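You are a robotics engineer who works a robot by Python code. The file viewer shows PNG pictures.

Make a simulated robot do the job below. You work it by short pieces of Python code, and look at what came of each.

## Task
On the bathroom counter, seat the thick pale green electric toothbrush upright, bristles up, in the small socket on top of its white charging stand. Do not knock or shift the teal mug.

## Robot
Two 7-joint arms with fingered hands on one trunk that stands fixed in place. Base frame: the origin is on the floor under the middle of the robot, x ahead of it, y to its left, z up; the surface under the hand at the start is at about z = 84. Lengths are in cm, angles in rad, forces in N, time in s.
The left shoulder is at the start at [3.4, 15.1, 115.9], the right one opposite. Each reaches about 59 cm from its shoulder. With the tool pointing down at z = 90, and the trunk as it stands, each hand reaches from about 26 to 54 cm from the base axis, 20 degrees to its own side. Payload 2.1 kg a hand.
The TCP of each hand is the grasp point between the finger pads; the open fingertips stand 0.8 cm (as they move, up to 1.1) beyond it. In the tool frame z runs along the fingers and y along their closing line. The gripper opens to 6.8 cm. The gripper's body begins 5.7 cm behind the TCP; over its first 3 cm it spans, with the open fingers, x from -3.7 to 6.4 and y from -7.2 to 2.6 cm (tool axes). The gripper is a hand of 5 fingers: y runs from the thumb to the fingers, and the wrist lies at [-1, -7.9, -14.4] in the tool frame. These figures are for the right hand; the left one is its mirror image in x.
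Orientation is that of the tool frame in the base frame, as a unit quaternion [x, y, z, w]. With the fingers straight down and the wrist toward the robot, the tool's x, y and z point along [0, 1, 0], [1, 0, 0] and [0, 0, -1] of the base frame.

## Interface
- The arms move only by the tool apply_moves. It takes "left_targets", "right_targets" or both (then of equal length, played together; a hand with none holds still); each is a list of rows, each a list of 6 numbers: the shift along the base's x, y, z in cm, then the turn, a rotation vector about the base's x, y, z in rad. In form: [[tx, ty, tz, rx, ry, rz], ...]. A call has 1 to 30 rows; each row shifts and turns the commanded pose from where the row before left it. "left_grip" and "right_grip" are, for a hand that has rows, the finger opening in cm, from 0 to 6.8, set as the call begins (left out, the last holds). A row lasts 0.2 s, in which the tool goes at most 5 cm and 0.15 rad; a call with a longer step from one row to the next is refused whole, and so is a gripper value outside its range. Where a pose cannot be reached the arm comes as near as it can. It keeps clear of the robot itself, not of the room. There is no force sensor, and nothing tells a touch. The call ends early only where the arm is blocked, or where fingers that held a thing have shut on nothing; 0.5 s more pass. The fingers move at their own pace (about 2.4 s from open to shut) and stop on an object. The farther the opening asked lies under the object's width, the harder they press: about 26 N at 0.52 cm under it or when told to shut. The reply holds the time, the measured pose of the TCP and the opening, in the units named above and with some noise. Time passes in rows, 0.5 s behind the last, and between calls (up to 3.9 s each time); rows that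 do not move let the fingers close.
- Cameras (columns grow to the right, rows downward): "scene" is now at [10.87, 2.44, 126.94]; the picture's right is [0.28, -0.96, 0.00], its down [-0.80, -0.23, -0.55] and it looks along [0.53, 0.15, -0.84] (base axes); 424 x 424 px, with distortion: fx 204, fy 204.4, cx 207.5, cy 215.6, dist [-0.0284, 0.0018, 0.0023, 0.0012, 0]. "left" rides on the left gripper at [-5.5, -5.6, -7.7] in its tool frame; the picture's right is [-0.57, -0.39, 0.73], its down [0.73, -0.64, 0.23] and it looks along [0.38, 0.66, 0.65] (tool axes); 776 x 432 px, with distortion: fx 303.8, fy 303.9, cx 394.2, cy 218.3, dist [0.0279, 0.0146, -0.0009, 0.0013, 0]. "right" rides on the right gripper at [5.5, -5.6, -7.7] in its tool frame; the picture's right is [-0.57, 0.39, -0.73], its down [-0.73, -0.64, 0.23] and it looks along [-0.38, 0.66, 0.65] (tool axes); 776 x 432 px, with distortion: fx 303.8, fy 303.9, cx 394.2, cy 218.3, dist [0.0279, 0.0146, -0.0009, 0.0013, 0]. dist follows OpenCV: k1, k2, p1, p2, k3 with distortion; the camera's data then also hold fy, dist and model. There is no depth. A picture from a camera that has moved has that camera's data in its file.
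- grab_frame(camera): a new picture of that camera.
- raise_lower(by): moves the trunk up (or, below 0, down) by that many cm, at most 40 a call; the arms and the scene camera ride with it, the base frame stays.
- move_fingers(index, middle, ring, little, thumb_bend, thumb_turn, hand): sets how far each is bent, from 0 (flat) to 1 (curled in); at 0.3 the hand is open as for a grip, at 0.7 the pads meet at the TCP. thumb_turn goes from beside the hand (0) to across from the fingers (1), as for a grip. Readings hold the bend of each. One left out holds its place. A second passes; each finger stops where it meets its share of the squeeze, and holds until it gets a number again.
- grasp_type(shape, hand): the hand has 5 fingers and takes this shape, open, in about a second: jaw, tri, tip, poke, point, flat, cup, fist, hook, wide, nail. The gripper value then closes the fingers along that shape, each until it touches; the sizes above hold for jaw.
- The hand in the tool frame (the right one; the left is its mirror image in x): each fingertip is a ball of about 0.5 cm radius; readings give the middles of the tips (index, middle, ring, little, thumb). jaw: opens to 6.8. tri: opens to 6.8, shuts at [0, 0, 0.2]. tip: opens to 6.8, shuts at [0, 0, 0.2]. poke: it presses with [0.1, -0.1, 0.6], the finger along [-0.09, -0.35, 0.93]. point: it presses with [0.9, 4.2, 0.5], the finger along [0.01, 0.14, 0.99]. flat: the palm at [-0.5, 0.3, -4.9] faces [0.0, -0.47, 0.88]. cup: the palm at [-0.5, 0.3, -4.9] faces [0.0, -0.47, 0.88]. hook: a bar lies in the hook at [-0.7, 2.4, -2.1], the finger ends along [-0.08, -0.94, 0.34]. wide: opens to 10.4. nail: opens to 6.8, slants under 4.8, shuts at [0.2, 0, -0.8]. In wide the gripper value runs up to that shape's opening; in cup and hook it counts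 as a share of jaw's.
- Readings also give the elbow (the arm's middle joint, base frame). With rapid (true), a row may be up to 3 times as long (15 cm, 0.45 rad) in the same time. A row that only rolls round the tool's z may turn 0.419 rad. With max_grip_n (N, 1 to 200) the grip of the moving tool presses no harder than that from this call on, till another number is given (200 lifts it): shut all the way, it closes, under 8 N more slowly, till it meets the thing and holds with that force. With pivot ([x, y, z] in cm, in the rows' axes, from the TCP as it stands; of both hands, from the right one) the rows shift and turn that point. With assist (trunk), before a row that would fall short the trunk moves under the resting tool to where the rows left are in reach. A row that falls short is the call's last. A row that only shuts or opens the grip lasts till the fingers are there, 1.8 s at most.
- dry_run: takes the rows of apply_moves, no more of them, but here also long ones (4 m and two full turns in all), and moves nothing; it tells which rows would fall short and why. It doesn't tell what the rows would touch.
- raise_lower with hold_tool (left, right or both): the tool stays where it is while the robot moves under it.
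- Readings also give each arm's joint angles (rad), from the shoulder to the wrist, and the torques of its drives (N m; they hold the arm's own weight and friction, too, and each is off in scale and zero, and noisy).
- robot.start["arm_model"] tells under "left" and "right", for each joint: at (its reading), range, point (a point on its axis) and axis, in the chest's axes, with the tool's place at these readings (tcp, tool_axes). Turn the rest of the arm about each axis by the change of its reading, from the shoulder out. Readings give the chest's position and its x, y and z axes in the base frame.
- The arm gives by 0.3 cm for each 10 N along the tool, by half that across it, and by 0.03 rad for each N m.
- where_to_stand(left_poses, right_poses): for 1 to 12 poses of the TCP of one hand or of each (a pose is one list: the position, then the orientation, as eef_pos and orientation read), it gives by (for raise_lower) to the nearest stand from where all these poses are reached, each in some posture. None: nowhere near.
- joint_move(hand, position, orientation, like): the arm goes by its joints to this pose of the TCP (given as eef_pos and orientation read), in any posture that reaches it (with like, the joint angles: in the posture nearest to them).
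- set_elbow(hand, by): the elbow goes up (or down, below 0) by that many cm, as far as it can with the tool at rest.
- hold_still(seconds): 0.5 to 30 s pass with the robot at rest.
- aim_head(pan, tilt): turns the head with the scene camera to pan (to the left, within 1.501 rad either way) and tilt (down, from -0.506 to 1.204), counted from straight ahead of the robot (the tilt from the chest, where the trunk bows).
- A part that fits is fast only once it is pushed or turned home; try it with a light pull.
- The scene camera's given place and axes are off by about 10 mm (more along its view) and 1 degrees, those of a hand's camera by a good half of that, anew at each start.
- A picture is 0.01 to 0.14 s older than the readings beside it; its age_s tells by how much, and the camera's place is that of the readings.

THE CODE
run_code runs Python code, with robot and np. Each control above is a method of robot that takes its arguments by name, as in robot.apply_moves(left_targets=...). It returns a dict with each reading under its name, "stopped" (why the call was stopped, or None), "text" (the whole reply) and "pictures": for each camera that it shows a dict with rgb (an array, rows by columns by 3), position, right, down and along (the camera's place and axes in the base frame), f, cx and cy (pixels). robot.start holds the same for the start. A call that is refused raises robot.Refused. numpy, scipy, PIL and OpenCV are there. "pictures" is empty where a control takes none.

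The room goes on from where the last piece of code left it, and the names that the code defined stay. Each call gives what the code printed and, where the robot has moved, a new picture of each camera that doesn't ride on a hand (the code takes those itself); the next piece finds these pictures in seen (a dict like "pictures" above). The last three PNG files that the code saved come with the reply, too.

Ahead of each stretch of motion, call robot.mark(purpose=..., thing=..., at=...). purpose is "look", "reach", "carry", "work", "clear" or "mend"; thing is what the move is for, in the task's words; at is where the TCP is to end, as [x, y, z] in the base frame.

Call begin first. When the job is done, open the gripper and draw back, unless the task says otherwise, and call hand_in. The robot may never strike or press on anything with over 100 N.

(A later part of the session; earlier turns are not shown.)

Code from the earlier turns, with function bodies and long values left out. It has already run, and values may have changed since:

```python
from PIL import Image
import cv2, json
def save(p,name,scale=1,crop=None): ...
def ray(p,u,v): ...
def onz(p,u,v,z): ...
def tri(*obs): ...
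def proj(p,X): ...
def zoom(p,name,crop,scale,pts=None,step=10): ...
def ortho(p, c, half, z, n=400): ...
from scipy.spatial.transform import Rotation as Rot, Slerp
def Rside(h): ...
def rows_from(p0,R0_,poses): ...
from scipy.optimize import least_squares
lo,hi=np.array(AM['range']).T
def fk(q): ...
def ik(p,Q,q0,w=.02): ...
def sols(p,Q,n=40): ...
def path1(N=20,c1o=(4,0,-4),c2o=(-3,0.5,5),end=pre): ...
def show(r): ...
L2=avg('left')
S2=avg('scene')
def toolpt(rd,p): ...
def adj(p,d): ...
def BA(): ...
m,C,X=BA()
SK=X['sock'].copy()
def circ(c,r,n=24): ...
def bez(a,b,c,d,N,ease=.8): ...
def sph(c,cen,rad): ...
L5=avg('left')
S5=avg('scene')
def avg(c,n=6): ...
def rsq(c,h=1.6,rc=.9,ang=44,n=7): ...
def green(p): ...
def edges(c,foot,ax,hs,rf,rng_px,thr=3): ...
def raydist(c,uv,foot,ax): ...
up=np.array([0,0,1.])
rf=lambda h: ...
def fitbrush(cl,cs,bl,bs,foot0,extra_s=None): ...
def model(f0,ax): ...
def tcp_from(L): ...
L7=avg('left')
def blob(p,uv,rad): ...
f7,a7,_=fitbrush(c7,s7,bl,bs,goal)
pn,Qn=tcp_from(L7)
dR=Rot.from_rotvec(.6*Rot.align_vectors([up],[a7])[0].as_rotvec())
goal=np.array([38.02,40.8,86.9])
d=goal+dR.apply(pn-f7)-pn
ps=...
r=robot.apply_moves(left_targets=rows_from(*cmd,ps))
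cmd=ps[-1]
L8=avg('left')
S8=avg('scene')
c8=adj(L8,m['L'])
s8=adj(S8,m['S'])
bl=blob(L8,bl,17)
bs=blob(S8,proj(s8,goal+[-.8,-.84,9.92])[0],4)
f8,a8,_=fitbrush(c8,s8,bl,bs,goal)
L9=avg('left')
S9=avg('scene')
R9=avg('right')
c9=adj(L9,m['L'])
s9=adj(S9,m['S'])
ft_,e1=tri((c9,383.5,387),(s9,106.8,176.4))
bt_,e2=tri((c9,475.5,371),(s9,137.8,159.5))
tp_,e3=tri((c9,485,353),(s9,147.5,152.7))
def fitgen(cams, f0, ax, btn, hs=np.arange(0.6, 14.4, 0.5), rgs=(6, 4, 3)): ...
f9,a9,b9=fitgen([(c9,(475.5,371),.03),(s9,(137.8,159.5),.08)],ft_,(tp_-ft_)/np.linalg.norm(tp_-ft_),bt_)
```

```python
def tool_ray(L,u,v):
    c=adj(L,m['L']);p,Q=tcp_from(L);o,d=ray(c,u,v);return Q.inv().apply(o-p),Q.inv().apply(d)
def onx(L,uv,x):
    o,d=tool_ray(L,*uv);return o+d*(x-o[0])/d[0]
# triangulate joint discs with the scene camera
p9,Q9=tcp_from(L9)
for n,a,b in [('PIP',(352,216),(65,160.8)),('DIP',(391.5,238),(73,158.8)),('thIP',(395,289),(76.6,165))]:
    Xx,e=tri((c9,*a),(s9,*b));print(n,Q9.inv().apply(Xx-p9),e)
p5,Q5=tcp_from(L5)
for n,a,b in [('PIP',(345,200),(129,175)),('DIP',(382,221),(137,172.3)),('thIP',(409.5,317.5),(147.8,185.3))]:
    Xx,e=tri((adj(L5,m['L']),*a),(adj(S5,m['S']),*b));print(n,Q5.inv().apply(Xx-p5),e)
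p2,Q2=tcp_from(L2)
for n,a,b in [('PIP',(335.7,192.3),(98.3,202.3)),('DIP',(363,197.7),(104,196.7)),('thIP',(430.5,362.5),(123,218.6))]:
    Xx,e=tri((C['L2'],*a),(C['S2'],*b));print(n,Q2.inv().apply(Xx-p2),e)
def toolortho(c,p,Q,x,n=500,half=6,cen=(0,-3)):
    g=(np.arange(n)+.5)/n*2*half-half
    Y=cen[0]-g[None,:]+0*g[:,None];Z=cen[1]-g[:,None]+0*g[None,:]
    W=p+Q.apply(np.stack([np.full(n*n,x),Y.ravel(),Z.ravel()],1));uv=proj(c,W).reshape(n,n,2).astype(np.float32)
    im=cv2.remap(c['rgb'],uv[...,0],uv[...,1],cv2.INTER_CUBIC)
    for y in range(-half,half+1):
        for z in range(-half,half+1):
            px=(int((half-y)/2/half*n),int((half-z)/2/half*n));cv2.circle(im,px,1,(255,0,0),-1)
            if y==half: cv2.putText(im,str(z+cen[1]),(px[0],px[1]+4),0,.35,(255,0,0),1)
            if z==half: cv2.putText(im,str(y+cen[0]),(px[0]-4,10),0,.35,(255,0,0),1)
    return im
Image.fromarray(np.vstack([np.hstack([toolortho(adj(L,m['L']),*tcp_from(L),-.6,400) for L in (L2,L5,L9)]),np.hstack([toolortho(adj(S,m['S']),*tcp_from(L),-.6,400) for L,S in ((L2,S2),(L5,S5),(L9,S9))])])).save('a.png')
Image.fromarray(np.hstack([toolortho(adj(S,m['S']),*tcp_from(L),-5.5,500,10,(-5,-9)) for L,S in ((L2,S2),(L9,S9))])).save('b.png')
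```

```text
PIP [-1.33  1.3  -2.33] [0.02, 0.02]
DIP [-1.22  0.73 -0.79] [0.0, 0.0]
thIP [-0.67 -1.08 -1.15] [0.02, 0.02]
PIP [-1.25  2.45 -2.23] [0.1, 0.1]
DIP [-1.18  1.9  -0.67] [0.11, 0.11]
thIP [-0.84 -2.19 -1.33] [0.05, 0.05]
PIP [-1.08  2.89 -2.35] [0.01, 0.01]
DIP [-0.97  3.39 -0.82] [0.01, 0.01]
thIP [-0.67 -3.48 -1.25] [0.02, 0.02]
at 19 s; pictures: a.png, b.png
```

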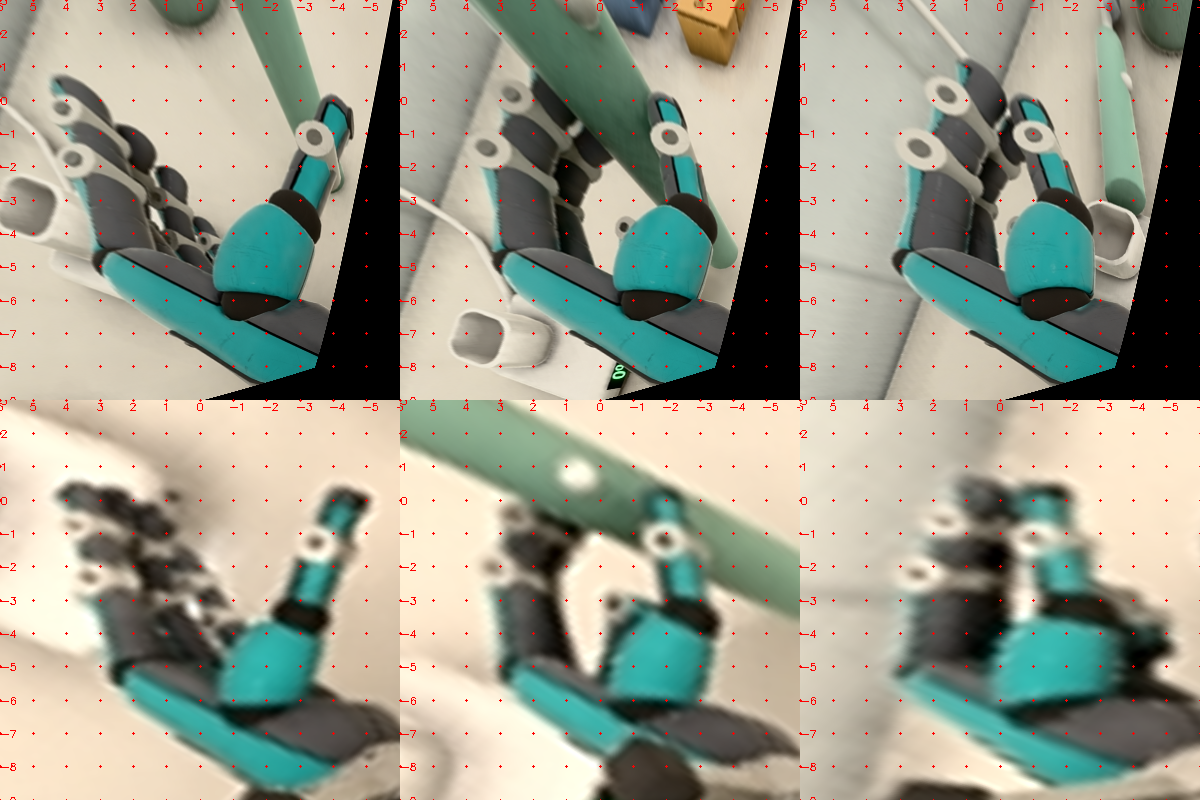

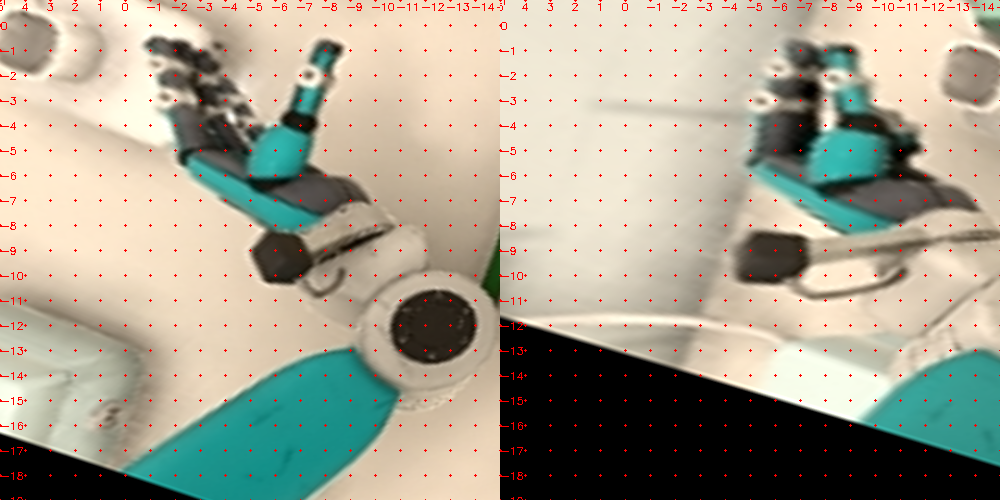

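```python
a9=np.array([.948,-.274,-.163]);a9/=np.linalg.norm(a9);f9=np.array([40.35,38.55,88.03])
def grasp(phi,h=7,depth=1.1,skew=0):
    x=-a9;y0=np.cross([0,0,1.],a9);y0/=np.linalg.norm(y0);z0=np.cross(x,y0);ph=np.radians(phi)
    z=np.cos(ph)*z0+np.sin(ph)*y0;y=np.cross(z,x)
    Q=Rot.from_matrix(np.stack([x,y,z],1))*Rot.from_euler('y',skew,degrees=True)
    return f9+h*a9+Q.apply([0,.1,depth]),Q
for phi in (0,10,20,30,40,50):
    p,Q=grasp(phi);w=p+Q.apply([1,-7.9,-14.4]);cam=p+Q.apply([-5.5,-5.9,-8.5])
    t=robot.where_to_stand(left_poses=[list(map(float,np.r_[p,Q.as_quat()]))])['text']
    print(phi,p,'wrist',w,round(np.linalg.norm(w[:2]-[3.5,15.2]),1),'cam',cam,round(np.linalg.norm(cam[:2]-X['pump'][:2]),1),'thumb',p+Q.apply([0,-2.4,.15]),t)
    print('   ',robot.dry_run(left_targets=rows_from(p9,Q9,[(p+[0,0,6],Q),(p,Q)]))['text'].split('\n')[0])
```

```text
0 [46.84 36.78 85.8 ] wrist [ 45.95  28.81 100.17] 44.6 cam [51.75 29.22 93.29] 5.6 thumb [46.15 34.48 85.66] by: None
    left hand would fall short: row 1, 2 (row 1: the arm is stretched; short by 1.3 cm and 0.192 rad; no clear posture reaches the last pose from here; with assist the robot looks for a place from which the rows are in reach)
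10 [46.9  36.96 85.84] wrist [45.1  26.78 98.64] 43.2 cam [51.24 28.12 92.19] 5.9 thumb [46.16 34.74 85.28] by: None
    left hand would fall short: row 1, 2 (row 1: the arm is stretched; short by 0.9 cm and 0.14 rad; the last pose is in reach with the trunk moved by -15.0 cm; with assist the robot looks for a place from which the rows are in reach)
20 [46.96 37.13 85.9 ] wrist [44.28 25.05 96.75] 42.0 cam [50.76 27.23 90.9 ] 6.3 thumb [46.2  35.06 84.95] by: -20.0
    left hand would fall short: row 1, 2 (row 1: the arm is stretched; short by 0.6 cm and 0.105 rad; the last pose is in reach with the trunk moved by -10.0 cm; with assist the robot looks for a place from which the rows are in reach)
30 [47.02 37.28 86.  ] wrist [43.51 23.68 94.57] 40.9 cam [50.33 26.59 89.45] 6.8 thumb [46.26 35.42 84.69] by: -30.0
    left hand would fall short: row 1, 2 (row 1: the arm is stretched; short by 0.5 cm and 0.087 rad; the last pose is in reach with the trunk moved by -20.0 cm; with assist the robot looks for a place from which the rows are in reach)
40 [47.08 37.42 86.12] wrist [42.81 22.72 92.16] 40.0 cam [49.95 26.2  87.91] 7.3 thumb [46.34 35.82 84.49] by: -30.0
    left hand would fall short: row 1, 2 (row 1: the arm is stretched; short by 0.5 cm and 0.087 rad; the last pose is in reach with the trunk moved by -15.0 cm; with assist the robot looks for a place from which the rows are in reach)
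50 [47.14 37.53 86.27] wrist [42.22 22.19 89.59] 39.3 cam [49.64 26.08 86.3 ] 7.6 thumb [46.44 36.25 84.36] by: -30.0
    left hand would fall short: row 1, 2 (row 1: the arm is stretched; short by 0.7 cm and 0.14 rad; the last pose is in reach with the trunk moved by -15.0 cm; with assist the robot looks for a place from which the rows are in reach)
at 19 s; pictures: scene
```

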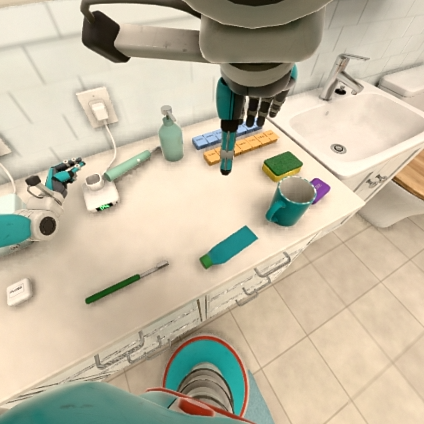

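```python
Image.fromarray(np.hstack([ortho(c9,SK[:2],3,SK[2],600),ortho(c9,SK[:2],3,86.8,600)])).save('a.png')
qn=np.array(r['left_joint angles']);Cp0=np.array(r['chest position'])
for skew in (10,15,20):
  for phi in (10,20):
    p,Q=grasp(phi,7,1.0,-skew);w=p+Q.apply([1,-7.9,-14.4]);cam=p+Q.apply([-5.5,-5.9,-8.5])
    t=robot.where_to_stand(left_poses=[list(map(float,np.r_[p,Q.as_quat()]))])['text']
    print(skew,phi,p,'a tool',Q.inv().apply(a9),'wrist',w,'cam',cam,round(np.linalg.norm(cam[:2]-X['pump'][:2]),1),t)
    for dz in (0,-6,-10):
        Cp=Cp0+[0,0,dz];q,e=ik(p,Q,qn);print('     ',dz,q,round(e,2),fk(q)[2][3])
Cp=Cp0
```

```text
10 10 [47.08 36.89 85.92] a tool [-0.98 -0.    0.17] wrist [42.88 27.47 98.75] cam [50.02 28.3  93.33] 7.1 by: -20.0
      0 [ 1.24  0.4  -1.86  0.24  0.96 -0.86  1.63] 2.0 [ 22.82  21.37 107.26]
      -6 [ 1.4   0.4  -1.96  0.24  1.12 -0.98  1.48] 0.31 [ 23.82  21.52 104.13]
      -10 [ 1.62  0.51 -2.25  0.55  1.28 -1.06  1.59] 0.0 [ 23.59  24.12 104.16]
10 20 [47.13 37.04 85.98] a tool [-0.98  0.    0.17] wrist [42.07 25.79 96.87] cam [49.5  27.26 91.99] 7.6 by: -20.0
      0 [ 1.06  0.3  -0.43  0.24  2.6   0.89 -1.54] 1.71 [ 22.6   20.62 106.34]
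      -6 [ 1.47  0.43 -2.32  0.48  1.11 -0.99  1.81] 0.0 [ 23.67  22.52 104.8 ]
      -10 [ 1.66  0.54 -2.33  0.75  1.06 -1.1   1.84] 0.0 [ 23.33  24.76 104.63]
15 10 [47.16 36.86 85.93] a tool [-0.97  0.    0.26] wrist [41.78 27.85 98.6 ] cam [49.36 28.43 93.77] 7.8 by: -20.0
      0 [ 1.24  0.41 -1.92  0.24  1.01 -0.79  1.69] 1.34 [ 22.66  21.62 107.1 ]
      -6 [ 1.51  0.52 -2.24  0.55  1.23 -0.92  1.73] 0.0 [ 23.21  24.28 106.  ]
      -10 [ 1.68  0.61 -2.25  0.76  1.18 -1.02  1.75] 0.0 [ 22.67  26.08 105.23]
15 20 [47.21 37.01 85.99] a tool [-0.97  0.    0.26] wrist [40.99 26.22 96.74] cam [48.81 27.35 92.42] 8.3 by: -20.0
      0 [ 1.06  0.34 -0.68  0.24  2.82  0.84 -1.45] 1.06 [ 22.44  20.86 106.15]
      -6 [ 1.52  0.54 -2.29  0.7   0.95 -0.98  1.99] 0.0 [ 23.03  24.69 106.09]
      -10 [ 1.67  0.63 -2.25  0.89  0.91 -1.09  1.95] 0.0 [ 22.43  26.46 104.96]
20 10 [47.24 36.83 85.94] a tool [-0.94  0.    0.34] wrist [40.7  28.24 98.36] cam [48.65 28.59 94.15] 8.5 by: -20.0
      0 [ 1.22  0.42 -1.88  0.24  0.96 -0.72  1.74] 0.72 [ 22.47  21.88 106.89]
      -6 [ 1.55  0.62 -2.21  0.73  1.08 -0.89  1.91] 0.0 [ 22.38  26.17 106.85]
      -10 [ 1.69  0.7  -2.18  0.89  1.05 -1.    1.87] 0.0 [ 21.68  27.65 105.44]
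20 20 [47.29 36.98 86.  ] a tool [-0.94 -0.    0.34] wrist [39.94 26.68 96.51] cam [48.09 27.46 92.79] 9.0 by: -20.0
      0 [ 1.05  0.35 -0.69  0.24  2.81  0.77 -1.38] 0.46 [ 22.24  21.12 105.92]
      -6 [ 0.9   0.49 -0.45  0.84  2.86  1.13 -1.69] 0.0 [19.84 24.5  98.45]
      -10 [ 1.63  0.73 -2.11  1.    0.75 -1.09  2.02] 0.0 [ 21.36  28.05 104.59]
at 19 s; pictures: scene, a.png
```

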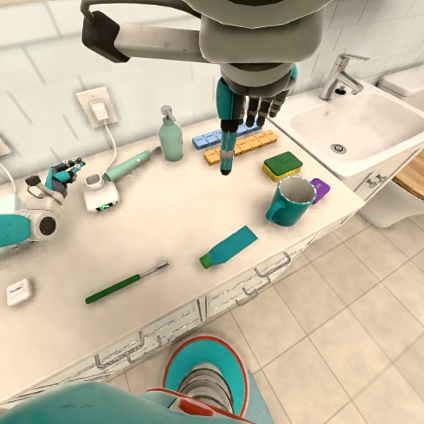

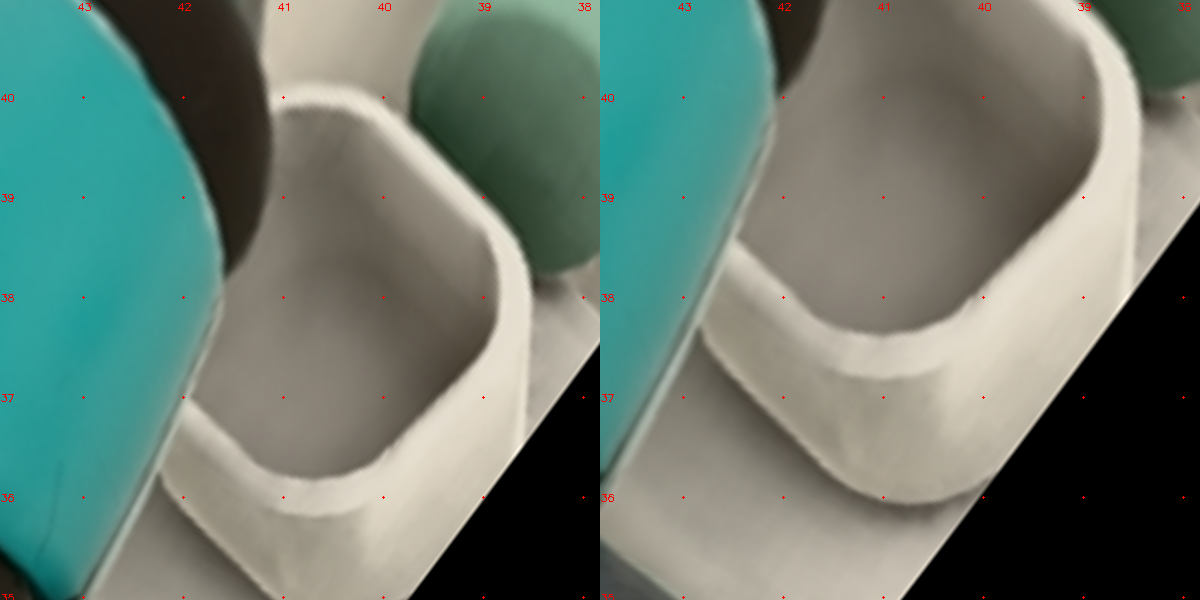

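```python
G2,Q2g=grasp(15,7,1.0,-12)
robot.mark(purpose='mend',thing='pale green electric toothbrush',at=[float(v) for v in G2])
r=robot.raise_lower(by=-10,hold_tool='left');show(r);print(r['right_eef_pos'])
r=robot.move_fingers(index=.44,middle=.44,ring=.44,little=.44,thumb_bend=.46,hand='left');show(r)
pa=np.array(r['left_eef_pos']);Qa=Rot.from_quat(r['left_orientation'])
z2=Q2g.as_matrix()[:,2];pre2=G2-4.5*z2
N=15;sl2=Slerp([0,1],Rot.concatenate([Qa,Q2g]))
ss=[.5*t+.5*(3*t*t-2*t**3) for t in np.arange(1,N+1)/N]
ps=[(p,sl2(min(s,1))) for p,s in zip(bez(pa,pa+[3,-2,1],pre2-4*z2+[-1.5,0,0],pre2,N,.5),ss)]
print(robot.dry_run(left_targets=rows_from(pa,Qa,ps+[(G2,Q2g)]))['text'])
Cp=np.array(r['chest position']);Ca=np.array(r['chest axes']).T;q=np.array(r['left_joint angles'])
for p,Q in ps+[(G2,Q2g)]:
    q,e=ik(p,Q,q);pts_=fk(q)[2];print(p,q,round(e,2),'elb',pts_[3],'wr',pts_[5])
```

```text
None {'time_s': 21.1, 'left_eef_pos': [37.72, 41.05, 94.42], 'left_orientation': [0.145, 0.694, -0.162, 0.686], 'left_gripper_width': 0.01, 'left_shape': 'tri', 'left_bend': [0.7, 0.71, 0.99, 1.0, 0.7, 1.0], 'left_fingertips': [[-0.57, 0.0, 0.22], [0.63, 0.23, 0.29], [1.59, -0.39, -3.97], [2.41, -0.37, -4.44], [0.06, -0.15, 0.11]], 'left_joint angles': [0.979, 1.672, -1.504, 1.667, 1.925, 0.646, 1.311], 'left_joint torques': [1.46, 2.17, 1.83, -0.38, -0.2, 0.31, 0.07], 'left_elbow': [5.02, 37.19, 105.89], 'chest position': [2.82, 0.21, 106.1], 'chest axes': [[0.9938, -0.0003, -0.1111], [0.0, 1.0, -0.0024], [0.1111, 0.0024, 0.9938]]}
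[29.54, 5.22, 103.8]
None {'time_s': 22.5, 'left_eef_pos': [37.64, 41.01, 94.45], 'left_orientation': [0.145, 0.694, -0.162, 0.686], 'left_gripper_width': 2.88, 'left_shape': 'fingers', 'left_bend': [0.52, 0.45, 0.8, 0.82, 0.48, 1.0], 'left_fingertips': [[-0.25, 1.78, 0.47], [0.72, 2.56, 0.34], [1.78, 0.2, -1.96], [2.66, 0.04, -2.69], [0.18, -2.5, 0.14]], 'left_joint angles': [0.977, 1.672, -1.506, 1.667, 1.923, 0.648, 1.311], 'left_joint torques': [1.92, 2.4, 1.97, -0.1, -0.1, 0.24, 0.01], 'left_elbow': [5.02, 37.19, 105.89], 'chest position': [2.81, 0.21, 106.12], 'chest axes': [[0.9938, -0.0003, -0.1109], [0.0, 1.0, -0.0023], [0.1109, 0.0023, 0.9938]]}
left hand would fall short: row 7, 8, 9, 10, 11, 12, 13, 14, 15 (row 7: joint 2, 5 at its end (1 is at the shoulder); short by 0.5 cm and 0.052 rad; another posture of the arm reaches the last pose; with assist the robot looks for a place from which the rows are in reach)
left fingertips at the last pose, as now bent (base frame): [[48.1, 38.6, 85.9], [47.4, 39.5, 86.2], [45.3, 37.3, 87.8], [44.5, 37.1, 88.4], [46.3, 34.8, 85.1]]
[38.   40.76 94.56] [ 0.99  1.67 -1.47  1.68  2.01  0.57  1.19] 0.0 elb [  4.86  37.07 105.94] wr [21.6  39.51 94.69]
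[38.48 40.42 94.67] [ 0.99  1.68 -1.42  1.72  2.18  0.49  0.97] 0.0 elb [  4.76  37.07 106.2 ] wr [22.15 38.91 95.85]
[39.07 39.98 94.75] [ 0.96  1.69 -1.32  1.75  2.48  0.44  0.62] 0.0 elb [  4.85  37.06 106.44] wr [22.91 38.12 97.17]
[39.74 39.46 94.77] [ 0.85  1.68 -1.15  1.79  2.86  0.43  0.19] 0.0 elb [  5.26  37.05 106.62] wr [23.91 37.14 98.56]
[40.49 38.88 94.73] [-0.19  1.94 -0.33  1.81  2.86  0.54  0.47] 0.0 elb [  8.88  35.73 112.08] wr [25.15 35.99 99.92]
[41.28 38.27 94.59] [-0.45  2.33 -0.35  1.81  2.86  0.6   0.85] 0.0 elb [ 14.09  31.59 116.84] wr [ 26.64  34.69 101.17]
[42.1  37.66 94.35] [-0.57  2.57 -0.42  1.78  2.86  0.56  1.06] 0.57 elb [ 17.41  27.86 118.32] wr [ 28.11  33.94 102.16]
[42.9  37.1  94.01] [-0.59  2.57 -0.4   1.69  2.86  0.42  0.99] 2.21 elb [ 17.69  27.8  118.08] wr [ 29.35  34.37 102.8 ]
[43.68 36.61 93.58] [-0.63  2.57 -0.36  1.6   2.86  0.29  0.93] 3.83 elb [ 18.19  27.74 117.57] wr [ 30.74  34.83 103.25]
[44.39 36.22 93.06] [-0.68  2.57 -0.33  1.48  2.86  0.15  0.88] 5.37 elb [ 18.87  27.66 116.81] wr [ 32.24  35.33 103.57]
[45.02 35.96 92.48] [-0.75  2.57 -0.28  1.35  2.86  0.01  0.83] 6.77 elb [ 19.66  27.58 115.78] wr [ 33.81  35.85 103.77]
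[45.57 35.82 91.88] [-0.83  2.57  0.16  1.39  1.26 -0.78  2.29] 0.0 elb [ 20.9   26.64 114.91] wr [ 37.71  27.26 103.52]
[46.01 35.79 91.29] [-0.92  2.57  0.28  1.28  1.31 -0.89  2.13] 0.0 elb [ 21.77  26.4  113.46] wr [ 39.25  26.55 103.09]
[46.35 35.84 90.74] [-1.02  2.57  0.39  1.17  1.32 -0.99  2.01] 0.0 elb [ 22.49  26.17 111.96] wr [ 40.53  26.04 102.6 ]
[46.6  35.92 90.3 ] [-1.1   2.57  0.51  1.07  1.3  -1.07  1.91] 0.0 elb [ 23.03  25.95 110.58] wr [ 41.5   25.7  102.13]
[47.14 36.95 85.95] [-1.15  2.57  0.39  1.1   1.27 -0.92  2.05] 1.63 elb [ 23.14  26.18 109.46] wr [40.28 27.03 98.57]
at 22 s; pictures: scene
```

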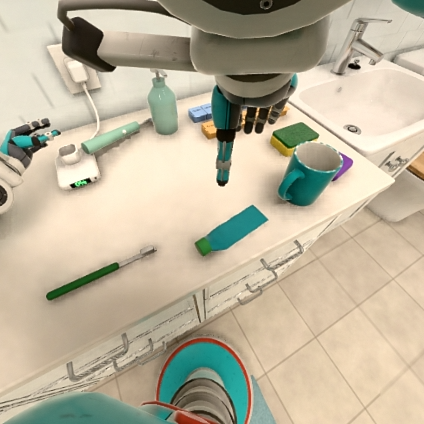

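```python
qn=np.array(r['left_joint angles'])
pre2=G2-5*z2
for like in ([1.65,.65,-2.25,.8,1.15,-1.05,1.8],[1.6,.95,-2.0,.9,1.3,-.9,1.7],[1.4,.9,-1.6,.9,1.7,-.9,1.3]):
    qg3,e=ik(pre2,Q2g,np.array(like));print(qg3,e,ik(G2,Q2g,qg3))
    for s in np.linspace(0,1,11):
        q=qn+(qg3-qn)*s;p,Q,pts_=fk(q)
        print('  ',round(s,2),p,'little',p+Q.apply([3.3,2.8,-1]),'thumb',p+Q.apply([0,-3,.6]),'cam',p+Q.apply([-5.5,-5.9,-8.5]),'elb',pts_[3])
```

```text
[ 1.93  0.7  -2.28  1.09  1.05 -1.25  1.84] 2.7820193574146775e-05 (array([ 1.75,  0.64, -2.27,  0.88,  1.05, -1.1 ,  1.85]), np.float64(2.2450216857895567e-05))
   0.0 [37.42 40.81 94.6 ] little [37.65 43.72 91.25] thumb [36.7  37.84 94.66] cam [ 27.31  39.15 100.28] elb [  4.83  37.07 105.85]
   0.1 [39.28 37.89 90.99] little [39.32 40.64 87.5 ] thumb [38.23 35.03 91.31] cam [30.04 37.66 98.19] elb [  6.47  36.93 104.51]
   0.2 [40.71 34.95 87.74] little [40.5  37.66 84.23] thumb [39.42 32.22 88.27] cam [32.77 35.77 96.32] elb [  8.33  36.6  103.52]
   0.3 [41.72 32.33 84.93] little [41.22 35.17 81.55] thumb [40.27 29.73 85.62] cam [35.38 33.63 94.7 ] elb [ 10.32  36.06 102.9 ]
   0.4 [42.4  30.37 82.65] little [41.61 33.47 79.56] thumb [40.86 27.84 83.42] cam [37.79 31.46 93.37] elb [ 12.38  35.34 102.67]
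   0.5 [42.9  29.31 81.06] little [41.86 32.74 78.44] thumb [41.35 26.79 81.81] cam [40.   29.48 92.41] elb [ 14.43  34.45 102.84]
   0.6 [43.41 29.26 80.35] little [42.15 33.03 78.38] thumb [41.88 26.68 80.95] cam [42.02 27.89 91.9 ] elb [ 16.41  33.39 103.39]
   0.7 [44.06 30.16 80.76] little [42.6  34.2  79.61] thumb [42.6  27.49 81.06] cam [43.9  26.82 91.99] elb [ 18.23  32.17 104.31]
   0.8 [44.89 31.81 82.53] little [43.21 35.92 82.31] thumb [43.55 29.07 82.4 ] cam [45.7  26.32 92.85] elb [ 19.84  30.82 105.55]
   0.9 [45.8  33.85 85.86] little [43.83 37.76 86.59] thumb [44.65 31.1  85.16] cam [47.4  26.32 94.7 ] elb [ 21.18  29.35 107.08]
   1.0 [46.54 35.81 90.78] little [44.17 39.23 92.33] thumb [45.68 33.2  89.43] cam [48.89 26.65 97.7 ] elb [ 22.22  27.76 108.82]
[ 1.87  0.74 -2.14  1.09  0.97 -1.29  1.81] 2.6611701340567114e-05 (array([ 1.7 ,  0.66, -2.15,  0.88,  0.97, -1.14,  1.82]), np.float64(2.1997732520465336e-05))
   0.0 [37.42 40.81 94.6 ] little [37.65 43.72 91.25] thumb [36.7  37.84 94.66] cam [ 27.31  39.15 100.28] elb [  4.83  37.07 105.85]
   0.1 [39.32 37.92 91.21] little [39.38 40.71 87.75] thumb [38.26 35.06 91.49] cam [30.05 37.65 98.38] elb [  6.43  36.94 104.57]
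   0.2 [40.77 35.09 88.12] little [40.6  37.88 84.67] thumb [39.46 32.37 88.59] cam [32.78 35.79 96.66] elb [  8.21  36.63 103.6 ]
   0.3 [41.81 32.65 85.41] little [41.37 35.58 82.1 ] thumb [40.33 30.04 86.02] cam [35.37 33.72 95.14] elb [ 10.14  36.12 102.97]
   0.4 [42.54 30.86 83.2 ] little [41.82 34.05 80.2 ] thumb [40.97 28.32 83.87] cam [37.78 31.65 93.89] elb [ 12.12  35.44 102.69]
   0.5 [43.1  29.93 81.65] little [42.13 33.45 79.12] thumb [41.51 27.39 82.29] cam [40.   29.75 92.95] elb [ 14.12  34.6  102.78]
   0.6 [43.65 29.92 80.96] little [42.46 33.77 79.08] thumb [42.09 27.34 81.45] cam [42.03 28.21 92.44] elb [ 16.05  33.59 103.22]
   0.7 [44.31 30.78 81.35] little [42.9  34.86 80.28] thumb [42.83 28.11 81.56] cam [43.94 27.15 92.48] elb [ 17.86  32.43 103.99]
   0.8 [45.1  32.29 83.04] little [43.45 36.41 82.88] thumb [43.74 29.55 82.83] cam [45.74 26.59 93.26] elb [ 19.49  31.14 105.07]
   0.9 [45.92 34.1  86.18] little [43.96 38.01 86.93] thumb [44.76 31.37 85.43] cam [47.42 26.48 94.95] elb [ 20.89  29.72 106.42]
   1.0 [46.54 35.81 90.78] little [44.17 39.23 92.33] thumb [45.68 33.2  89.43] cam [48.89 26.65 97.7 ] elb [ 22.02  28.19 108.  ]
[ 1.77  0.78 -1.92  1.09  0.84 -1.37  1.75] 4.8950935312254605e-05 (array([ 1.62,  0.7 , -1.93,  0.88,  0.83, -1.2 ,  1.77]), np.float64(2.121010864253587e-05))
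   0.0 [37.42 40.81 94.6 ] little [37.65 43.72 91.25] thumb [36.7  37.84 94.66] cam [ 27.31  39.15 100.28] elb [  4.83  37.07 105.85]
   0.1 [39.4  37.92 91.54] little [39.5  40.77 88.13] thumb [38.32 35.07 91.76] cam [30.1  37.59 98.67] elb [  6.38  36.95 104.64]
   0.2 [40.9  35.24 88.69] little [40.8  38.15 85.34] thumb [39.55 32.51 89.05] cam [32.82 35.74 97.17] elb [  8.08  36.66 103.7 ]
   0.3 [41.99 33.02 86.16] little [41.65 36.11 82.98] thumb [40.47 30.41 86.61] cam [35.4  33.75 95.81] elb [  9.91  36.19 103.04]
   0.4 [42.8  31.49 84.06] little [42.21 34.85 81.22] thumb [41.17 28.95 84.56] cam [37.8  31.8  94.66] elb [ 11.8   35.56 102.68]
   0.5 [43.45 30.77 82.58] little [42.61 34.44 80.23] thumb [41.8  28.23 83.04] cam [40.01 30.03 93.76] elb [ 13.71  34.77 102.63]
   0.6 [44.07 30.87 81.92] little [43.   34.83 80.22] thumb [42.45 28.29 82.23] cam [42.07 28.59 93.24] elb [ 15.58  33.82 102.88]
   0.7 [44.74 31.68 82.28] little [43.43 35.82 81.36] thumb [43.21 29.03 82.33] cam [44.   27.56 93.23] elb [ 17.37  32.73 103.43]
   0.8 [45.46 32.99 83.84] little [43.87 37.14 83.79] thumb [44.08 30.28 83.51] cam [45.81 26.94 93.87] elb [ 19.02  31.5  104.25]
   0.9 [46.12 34.49 86.68] little [44.18 38.4  87.49] thumb [44.96 31.77 85.87] cam [47.47 26.69 95.32] elb [ 20.5   30.14 105.32]
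   1.0 [46.54 35.81 90.78] little [44.17 39.23 92.33] thumb [45.68 33.2  89.43] cam [48.89 26.65 97.7 ] elb [ 21.76  28.68 106.6 ]
at 22 s; pictures: none, as the robot has not moved
```

```python
def plan(qa,pos,Qend,qend,wp=1.0,extra_cost=None):
    N=len(pos);off=None
    x0=np.array([qa+(qend-qa)*(k+1)/N for k in range(N)])
    def f(x):
        qq=np.vstack([qa,x.reshape(N,7)]);o=[np.diff(qq,axis=0).ravel()*6]
        for k in range(N):
            p,Q,pts_=fk(qq[k+1]);o.append((p-pos[k])*(wp if k<N-1 else 10))
            if extra_cost: o.append(extra_cost(k,p,Q,pts_))
        o.append(200*(Q*Qend.inv()).as_rotvec());return np.concatenate(o)
    s=least_squares(f,x0.ravel(),bounds=(np.tile(lo+.1,N),np.tile(hi-.1,N)),max_nfev=25)
    return s.x.reshape(N,7)
N=14
pos=bez(pa,pa+[3,-1.5,1.5],pre2-4*z2+[-1,0,0],pre2,N,0)
qend,_=ik(pre2,Q2g,np.array([1.6,.95,-2.0,.9,1.3,-.9,1.7]))
QQ=plan(qn,pos,Q2g,qend,.3)
q=qn
for qk in QQ:
    p,Q,pts_=fk(qk);q,e=ik(p,Q,q);print(p,qk,'| ik',q,'wr',pts_[5])
```

```text
[38.28 40.56 94.75] [ 1.06  1.67 -1.52  1.64  1.85  0.5   1.34] | ik [ 1.    1.67 -1.46  1.64  1.86  0.51  1.34] wr [21.84 40.27 95.08]
[39.07 40.17 94.9 ] [ 1.14  1.66 -1.52  1.61  1.78  0.35  1.37] | ik [ 1.03  1.66 -1.42  1.61  1.78  0.36  1.38] wr [22.7  40.6  96.34]
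[39.85 39.7  94.98] [ 1.22  1.65 -1.53  1.59  1.71  0.2   1.4 ] | ik [ 1.05  1.65 -1.37  1.59  1.71  0.22  1.41] wr [23.65 40.73 97.6 ]
[40.63 39.18 94.98] [ 1.31  1.62 -1.54  1.57  1.64  0.05  1.43] | ik [ 1.09  1.62 -1.33  1.57  1.63  0.06  1.44] wr [24.71 40.65 98.85]
[41.41 38.64 94.9 ] [ 1.39  1.59 -1.55  1.54  1.56 -0.1   1.46] | ik [ 1.13  1.59 -1.29  1.54  1.57 -0.09  1.46] wr [ 25.9   40.36 100.09]
[42.19 38.09 94.73] [ 1.47  1.54 -1.56  1.52  1.49 -0.25  1.49] | ik [ 1.17  1.54 -1.25  1.52  1.49 -0.26  1.48] wr [ 27.22  39.86 101.3 ]
[42.98 37.57 94.47] [ 1.54  1.49 -1.57  1.49  1.42 -0.4   1.51] | ik [ 1.22  1.49 -1.23  1.49  1.4  -0.43  1.5 ] wr [ 28.69  39.12 102.47]
[43.75 37.09 94.12] [ 1.61  1.42 -1.6   1.46  1.34 -0.56  1.54] | ik [ 1.28  1.42 -1.21  1.46  1.31 -0.61  1.52] wr [ 30.32  38.12 103.56]
[44.5  36.67 93.68] [ 1.67  1.34 -1.62  1.42  1.27 -0.71  1.57] | ik [ 1.35  1.33 -1.22  1.42  1.21 -0.78  1.53] wr [ 32.11  36.81 104.5 ]
[45.19 36.32 93.16] [ 1.72  1.25 -1.66  1.37  1.18 -0.85  1.6 ] | ik [ 1.41  1.24 -1.24  1.37  1.1  -0.95  1.55] wr [ 34.04  35.16 105.2 ]
[45.79 36.06 92.56] [ 1.76  1.15 -1.71  1.31  1.1  -1.    1.64] | ik [ 1.47  1.14 -1.28  1.31  0.98 -1.11  1.56] wr [ 36.07  33.14 105.5 ]
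[46.25 35.91 91.92] [ 1.78  1.03 -1.76  1.25  1.01 -1.13  1.67] | ik [ 1.52  1.02 -1.34  1.25  0.86 -1.25  1.58] wr [ 38.08  30.79 105.25]
[46.51 35.84 91.28] [ 1.78  0.9  -1.83  1.17  0.92 -1.26  1.7 ] | ik [ 1.55  0.91 -1.42  1.17  0.73 -1.37  1.6 ] wr [ 39.93  28.22 104.28]
[46.53 35.81 90.78] [ 1.76  0.78 -1.9   1.09  0.82 -1.37  1.74] | ik [ 1.56  0.8  -1.51  1.09  0.6  -1.48  1.62] wr [ 41.44  25.59 102.61]
at 22 s; pictures: none, as the robot has not moved
```

```python
from scipy.interpolate import CubicSpline
def toposes(qa,QQ,pa,Qa,pe,Qe,N,ease=.4,bump=(0,0,0)):
    cs=CubicSpline(np.linspace(0,1,len(QQ)+1),np.vstack([qa,QQ]))
    A=fk(qa);E=fk(QQ[-1]);o=[]
    for t in np.arange(1,N+1)/N:
        s=(1-ease)*t+ease*(3*t*t-2*t**3);p,Q,_=fk(cs(s))
        o.append((p+(1-s)*(pa-A[0])+s*(pe-E[0]),Rot.from_rotvec((1-s)*(Qa*A[1].inv()).as_rotvec()+s*(Qe*E[1].inv()).as_rotvec()+np.sin(np.pi*s)*np.array(bump))*Q))
    return o
for bump in [(0,0,0),(.04,0,0),(-.04,0,0),(0,.04,0),(0,-.04,0),(0,0,.04),(0,0,-.04),(0,0,.1),(0,0,-.1),(0,.1,0),(0,-.1,0)]:
    ps=toposes(qn,QQ,pa,Qa,pre2,Q2g,20,bump=bump);rows=rows_from(pa,Qa,ps+[(G2,Q2g)])
    print(bump,np.linalg.norm(np.array(rows)[:,3:],axis=1).max().round(3),robot.dry_run(left_targets=rows)['text'][:90].split('\n')[0])
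ps=toposes(qn,QQ,pa,Qa,pre2,Q2g,20)
for p,Q in ps: print(p,'little',p+Q.apply([3.3,2.8,-1]),'heel',p+Q.apply([3.8,-2,-6]),'thumb',p+Q.apply([0,-3,.6]),'cam',p+Q.apply([-5.5,-5.9,-8.5]))
```

```text
(0, 0, 0) 0.125 every row is in reach
(0.04, 0, 0) 0.121 left hand would fall short: row 21 (row 21: joint 1, 2 at its end (1 is at the shoulder); 
(-0.04, 0, 0) 0.129 left hand would fall short: row 14, 15, 16, 17, 18, 19, 20 (row 14: joint 2, 7 at its end 
(0, 0.04, 0) 0.122 every row is in reach
(0, -0.04, 0) 0.128 every row is in reach
(0, 0, 0.04) 0.123 left hand would fall short: row 21 (row 21: joint 1, 2 at its end (1 is at the shoulder); 
(0, 0, -0.04) 0.126 left hand would fall short: row 14, 15, 16, 17, 18, 19, 20 (row 14: joint 2, 7 at its end 
(0, 0, 0.1) 0.122 left hand would fall short: row 21 (row 21: joint 1, 2 at its end (1 is at the shoulder); 
(0, 0, -0.1) 0.129 left hand would fall short: row 15, 16, 17, 18, 19, 20 (row 15: joint 2, 7 at its end (1 i
(0, 0.1, 0) 0.117 every row is in reach
(0, -0.1, 0) 0.133 every row is in reach
[38.04 40.91 94.52] little [38.23 43.82 91.17] heel [31.6  41.74 91.  ] thumb [37.24 37.95 94.6 ] cam [ 28.06  39.48 100.51]
[38.48 40.74 94.61] little [38.63 43.68 91.28] heel [31.95 41.78 91.33] thumb [37.61 37.81 94.69] cam [ 28.68  39.52 100.93]
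[38.95 40.51 94.71] little [39.06 43.48 91.41] heel [32.33 41.77 91.71] thumb [38.   37.61 94.8 ] cam [ 29.39  39.49 101.41]
[39.46 40.22 94.8 ] little [39.51 43.23 91.53] heel [32.75 41.7  92.12] thumb [38.44 37.34 94.89] cam [ 30.19  39.38 101.92]
[40.01 39.87 94.86] little [39.96 42.92 91.64] heel [33.21 41.57 92.54] thumb [38.9  37.02 94.97] cam [ 31.09  39.17 102.43]
[40.58 39.47 94.88] little [40.43 42.58 91.71] heel [33.71 41.37 92.98] thumb [39.41 36.64 95.  ] cam [ 32.08  38.85 102.93]
[41.18 39.03 94.85] little [40.91 42.22 91.76] heel [34.25 41.13 93.42] thumb [39.96 36.23 94.98] cam [ 33.19  38.42 103.4 ]
[41.81 38.58 94.76] little [41.39 41.85 91.78] heel [34.83 40.82 93.86] thumb [40.55 35.79 94.9 ] cam [ 34.4   37.87 103.81]
[42.45 38.12 94.61] little [41.85 41.48 91.77] heel [35.46 40.46 94.29] thumb [41.16 35.34 94.76] cam [ 35.71  37.2  104.15]
[43.09 37.67 94.39] little [42.3  41.14 91.74] heel [36.11 40.05 94.71] thumb [41.8  34.9  94.54] cam [ 37.11  36.42 104.39]
[43.73 37.25 94.12] little [42.73 40.84 91.7 ] heel [36.8  39.59 95.11] thumb [42.46 34.47 94.24] cam [ 38.58  35.52 104.5 ]
[44.34 36.87 93.78] little [43.11 40.58 91.66] heel [37.51 39.08 95.48] thumb [43.1  34.08 93.85] cam [ 40.11  34.52 104.45]
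[44.91 36.55 93.39] little [43.46 40.36 91.63] heel [38.23 38.52 95.82] thumb [43.72 33.73 93.38] cam [ 41.65  33.43 104.2 ]
[45.42 36.29 92.96] little [43.75 40.19 91.63] heel [38.93 37.89 96.09] thumb [44.29 33.45 92.84] cam [ 43.16  32.28 103.74]
[45.85 36.1  92.51] little [43.98 40.04 91.67] heel [39.6  37.22 96.27] thumb [44.78 33.25 92.23] cam [ 44.58  31.12 103.04]
[46.18 35.97 92.07] little [44.14 39.9  91.74] heel [40.21 36.52 96.36] thumb [45.18 33.12 91.59] cam [ 45.86  29.98 102.14]
[46.4  35.89 91.64] little [44.23 39.76 91.84] heel [40.72 35.8  96.34] thumb [45.45 33.07 90.95] cam [ 46.94  28.94 101.06]
[46.52 35.85 91.26] little [44.26 39.6  91.97] heel [41.13 35.1  96.24] thumb [45.62 33.08 90.34] cam [47.8  28.02 99.89]
[46.56 35.83 90.98] little [44.23 39.43 92.14] heel [41.42 34.44 96.09] thumb [45.69 33.13 89.83] cam [48.44 27.26 98.74]
[46.54 35.81 90.78] little [44.17 39.23 92.33] heel [41.62 33.85 95.92] thumb [45.68 33.2  89.43] cam [48.89 26.65 97.7 ]
at 22 s; pictures: scene
```

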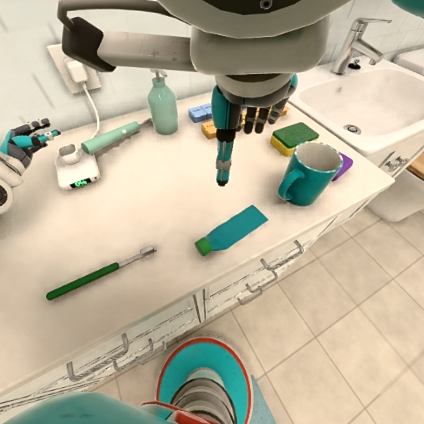

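```python
for k in (5,6,7):
    p,Q,_=fk(QQ[k]);p=p+[0,0,1.5];qk,e=ik(p,Q,QQ[k]);print(k,p,qk)
    for s in np.linspace(0,1,6):
        p,Q,pts_=fk(qn+(qk-qn)*s);print('  ',p,'little',p+Q.apply([3.3,2.8,-1]),'heel',p+Q.apply([3.8,-2,-6]))
```

```text
5 [42.19 38.09 96.23] [ 1.5   1.56 -1.53  1.53  1.5  -0.32  1.47]
   [37.42 40.81 94.6 ] little [37.65 43.72 91.25] heel [31.08 41.47 90.88]
   [38.99 39.42 94.74] little [39.21 42.32 91.38] heel [32.47 40.66 91.53]
   [40.23 38.38 94.94] little [40.36 41.34 91.63] heel [33.56 40.13 92.33]
   [41.17 37.79 95.22] little [41.14 40.86 92.01] heel [34.37 39.92 93.28]
   [41.82 37.69 95.63] little [41.56 40.9  92.57] heel [34.92 40.02 94.43]
   [42.19 38.09 96.23] little [41.64 41.45 93.37] heel [35.21 40.42 95.79]
6 [42.98 37.57 95.97] [ 1.58  1.5  -1.55  1.5   1.43 -0.47  1.5 ]
   [37.42 40.81 94.6 ] little [37.65 43.72 91.25] heel [31.08 41.47 90.88]
   [39.31 39.02 94.51] little [39.52 41.92 91.15] heel [32.75 40.37 91.41]
   [40.78 37.7  94.53] little [40.88 40.67 91.24] heel [34.07 39.65 92.18]
   [41.87 36.98 94.73] little [41.76 40.11 91.57] heel [35.05 39.35 93.21]
   [42.61 36.94 95.17] little [42.2  40.25 92.23] heel [35.7  39.46 94.57]
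   [42.98 37.57 95.97] little [42.19 41.05 93.32] heel [36.   39.95 96.28]
7 [43.75 37.09 95.62] [ 1.65  1.43 -1.57  1.47  1.36 -0.62  1.52]
   [37.42 40.81 94.6 ] little [37.65 43.72 91.25] heel [31.08 41.47 90.88]
   [39.64 38.58 94.17] little [39.84 41.47 90.81] heel [33.05 40.05 91.21]
   [41.34 36.94 93.95] little [41.38 39.94 90.67] heel [34.59 39.1  91.89]
   [42.58 36.11 94.02] little [42.36 39.3  90.94] heel [35.75 38.7  92.98]
   [43.39 36.17 94.52] little [42.81 39.6  91.75] heel [36.51 38.83 94.58]
   [43.75 37.09 95.62] little [42.71 40.71 93.26] heel [36.84 39.41 96.75]
at 22 s; pictures: none, as the robot has not moved
```

```python
fl=lambda v:[float(x) for x in v]
pm,Qm,_=fk(QQ[6]);pm=pm+[0,0,1.5];qk,e=ik(pm,Qm,QQ[6]);pm=pm+[.15,.1,-.1]
robot.mark(purpose='mend',thing='pale green electric toothbrush',at=fl(G2))
r=robot.joint_move(hand='left',position=fl(pm),orientation=fl(Qm.as_quat()),like=fl(qk));show(r);cmd=(pm,Qm)
qm=np.array(r['left_joint angles'])
ps=toposes(QQ[6],QQ[7:],pm,Qm,pre2,Q2g,12)
t=robot.dry_run(left_targets=rows_from(*cmd,ps+[(G2,Q2g)]))['text'];print(t)
if t.startswith('every') and r['stopped'] is None:
    r=robot.apply_moves(left_targets=rows_from(*cmd,ps));show(r);cmd=ps[-1]
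L10=avg('left');S10=avg('scene');c10=adj(L10,m['L']);s10=adj(S10,m['S']);print(tcp_from(L10)[0],cmd[0])
zoom(c10,'l.png',(0,0,776,432),1.5,proj(c10,model(f9,a9)),50)
zoom(s10,'a.png',(30,60,190,200),6,proj(s10,model(f9,a9)))
```

```text
None {'time_s': 24.3, 'left_eef_pos': [43.19, 37.79, 95.86], 'left_orientation': [0.223, 0.845, -0.205, 0.441], 'left_gripper_width': 3.72, 'left_shape': 'fingers', 'left_bend': [0.44, 0.44, 0.48, 0.68, 0.47, 1.0], 'left_fingertips': [[-0.37, 2.67, 0.19], [0.66, 2.65, 0.3], [1.82, 2.43, -0.09], [2.54, 1.11, -1.04], [0.18, -2.5, 0.14]], 'left_joint angles': [1.243, 1.504, -1.19, 1.518, 1.401, -0.482, 1.504], 'left_joint torques': [2.96, 1.68, 2.27, 0.21, 0.01, 0.29, 0.0], 'left_elbow': [8.24, 36.7, 105.12], 'chest position': [2.85, 0.21, 106.12], 'chest axes': [[0.9938, -0.0003, -0.1112], [0.0, 1.0, -0.0023], [0.1112, 0.0023, 0.9938]]}
every row is in reach
left fingertips at the last pose, as now bent (base frame): [[48.4, 39.3, 86.4], [47.3, 39.7, 86.3], [46.2, 39.7, 86.6], [45.0, 38.5, 87.2], [46.2, 34.8, 85.1]]
None {'time_s': 27.2, 'left_eef_pos': [46.66, 35.95, 90.8], 'left_orientation': [0.164, 0.978, 0.125, 0.04], 'left_gripper_width': 3.72, 'left_shape': 'fingers', 'left_bend': [0.44, 0.44, 0.44, 0.46, 0.46, 1.0], 'left_fingertips': [[-0.37, 2.67, 0.19], [0.66, 2.65, 0.3], [1.87, 2.72, -0.01], [2.78, 2.56, -0.81], [0.18, -2.5, 0.14]], 'left_joint angles': [1.51, 0.817, -1.414, 1.136, 0.545, -1.513, 1.604], 'left_joint torques': [6.31, 0.54, 1.6, 0.19, -0.46, 0.02, 0.06], 'left_elbow': [20.8, 29.21, 103.8], "left joints allow a turn about the tool's z of": [1.92, -0.524], 'chest position': [2.98, 0.17, 106.08], 'chest axes': [[0.9937, -0.0002, -0.1122], [0.0, 1.0, -0.0016], [0.1122, 0.0016, 0.9937]]}
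[46.6  35.96 90.88] [46.54 35.81 90.78]
at 27 s; pictures: scene, l.png, a.png
```

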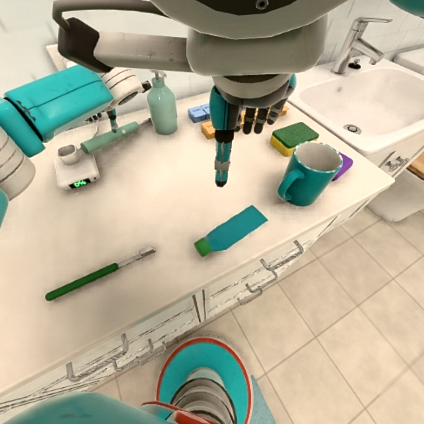

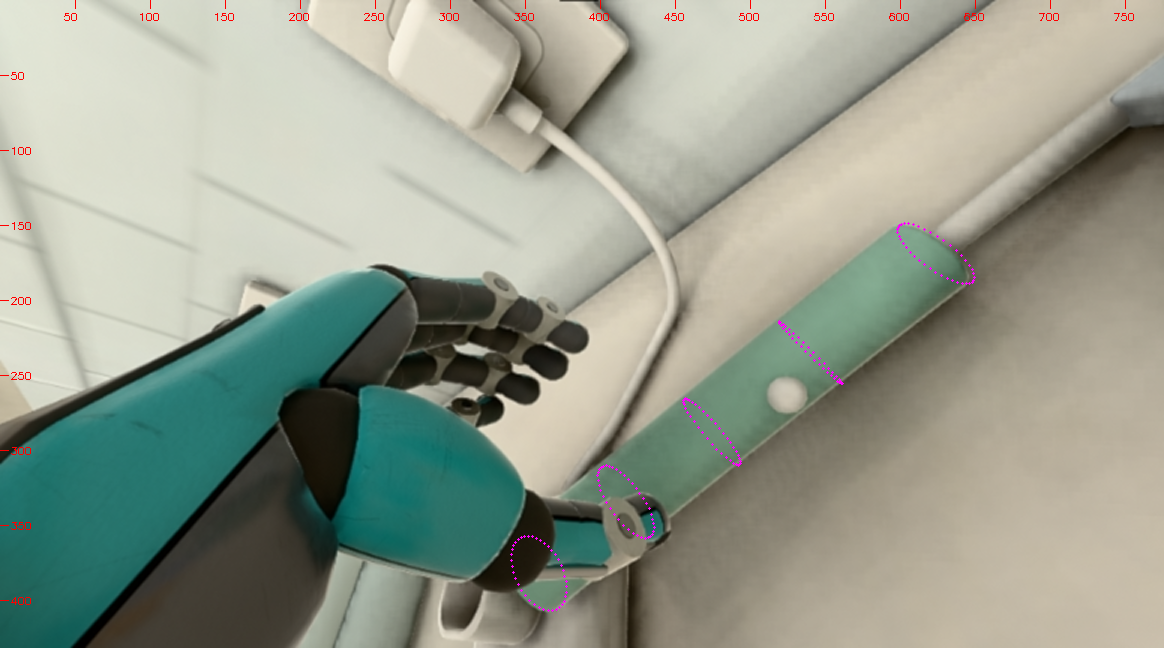

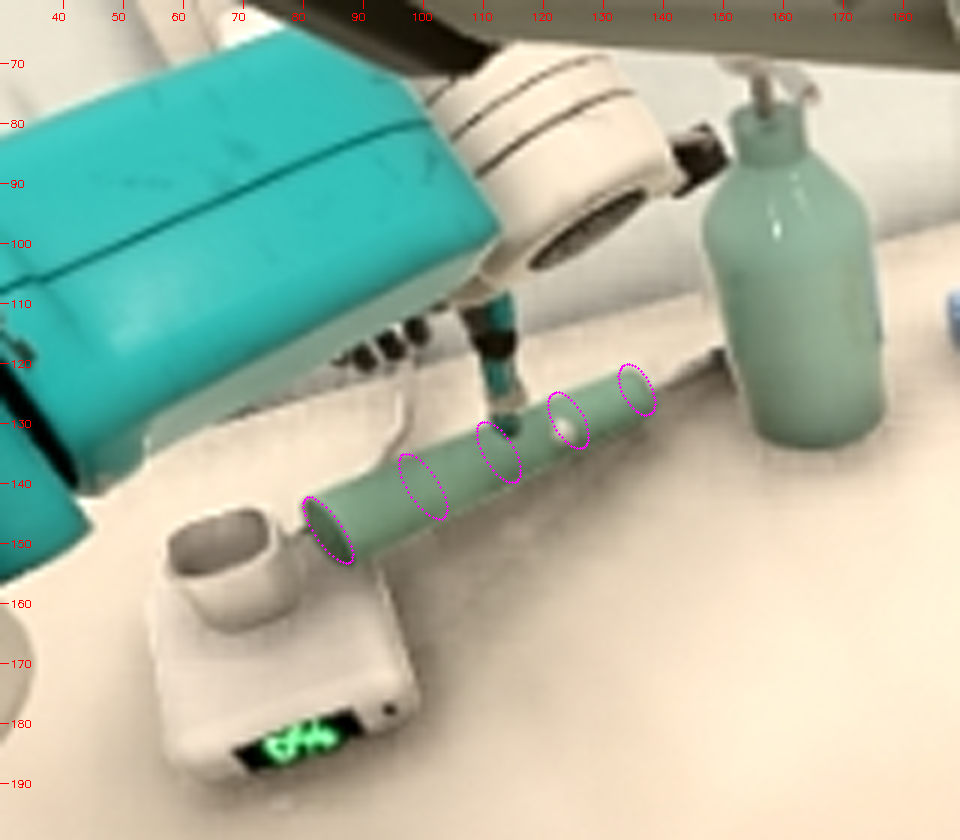

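```python
ps=[(pre2+(G2+[-.03,-.1,-.05]-pre2)*s,Q2g) for s in (.1,.28,.5,.7,.85,.95,1)]
r=robot.apply_moves(left_targets=rows_from(*cmd,ps));show(r);cmd=ps[-1]
L11=avg('left');S11=avg('scene');c11=adj(L11,m['L']);s11=adj(S11,m['S']);p11,Q11=tcp_from(L11);print(p11,G2)
bl=blob(L11,proj(c11,b9)[0],19);bs=blob(S11,proj(s11,b9)[0],2.5);print(bl,bs,proj(c11,b9),proj(s11,b9))
zoom(c11,'l.png',(150,0,700,432),2,proj(c11,model(f9,a9)),20)
zoom(s11,'a.png',(30,60,190,200),6,proj(s11,model(f9,a9)))
print([Q11.inv().apply(f9+h*a9-p11) for h in (4,7)])
```

```text
None {'time_s': 29.6, 'left_eef_pos': [47.14, 36.82, 85.93], 'left_orientation': [0.164, 0.978, 0.125, 0.04], 'left_gripper_width': 3.72, 'left_shape': 'fingers', 'left_bend': [0.44, 0.44, 0.44, 0.46, 0.46, 1.0], 'left_fingertips': [[-0.37, 2.67, 0.19], [0.66, 2.65, 0.3], [1.87, 2.72, -0.01], [2.78, 2.56, -0.81], [0.18, -2.5, 0.14]], 'left_joint angles': [1.396, 0.747, -1.419, 0.96, 0.503, -1.351, 1.646], 'left_joint torques': [7.19, 0.77, 1.59, 0.45, -0.38, -0.07, 0.06], 'left_elbow': [21.39, 28.18, 101.63], "left joints allow a turn about the tool's z of": [1.222, -0.349], 'chest position': [2.97, 0.17, 106.08], 'chest axes': [[0.9937, -0.0002, -0.1122], [0.0, 1.0, -0.0016], [0.1122, 0.0016, 0.9937]]}
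[47.   36.81 85.91] [47.14 36.95 85.95]
[441.82 232.74] [123.25 130.73] [[442.27 226.68]] [[123.41 130.93]]
[array([ 2.85,  0.08, -1.62]), array([-0.08,  0.09, -0.99])]
at 30 s; pictures: scene, l.png, a.png
```

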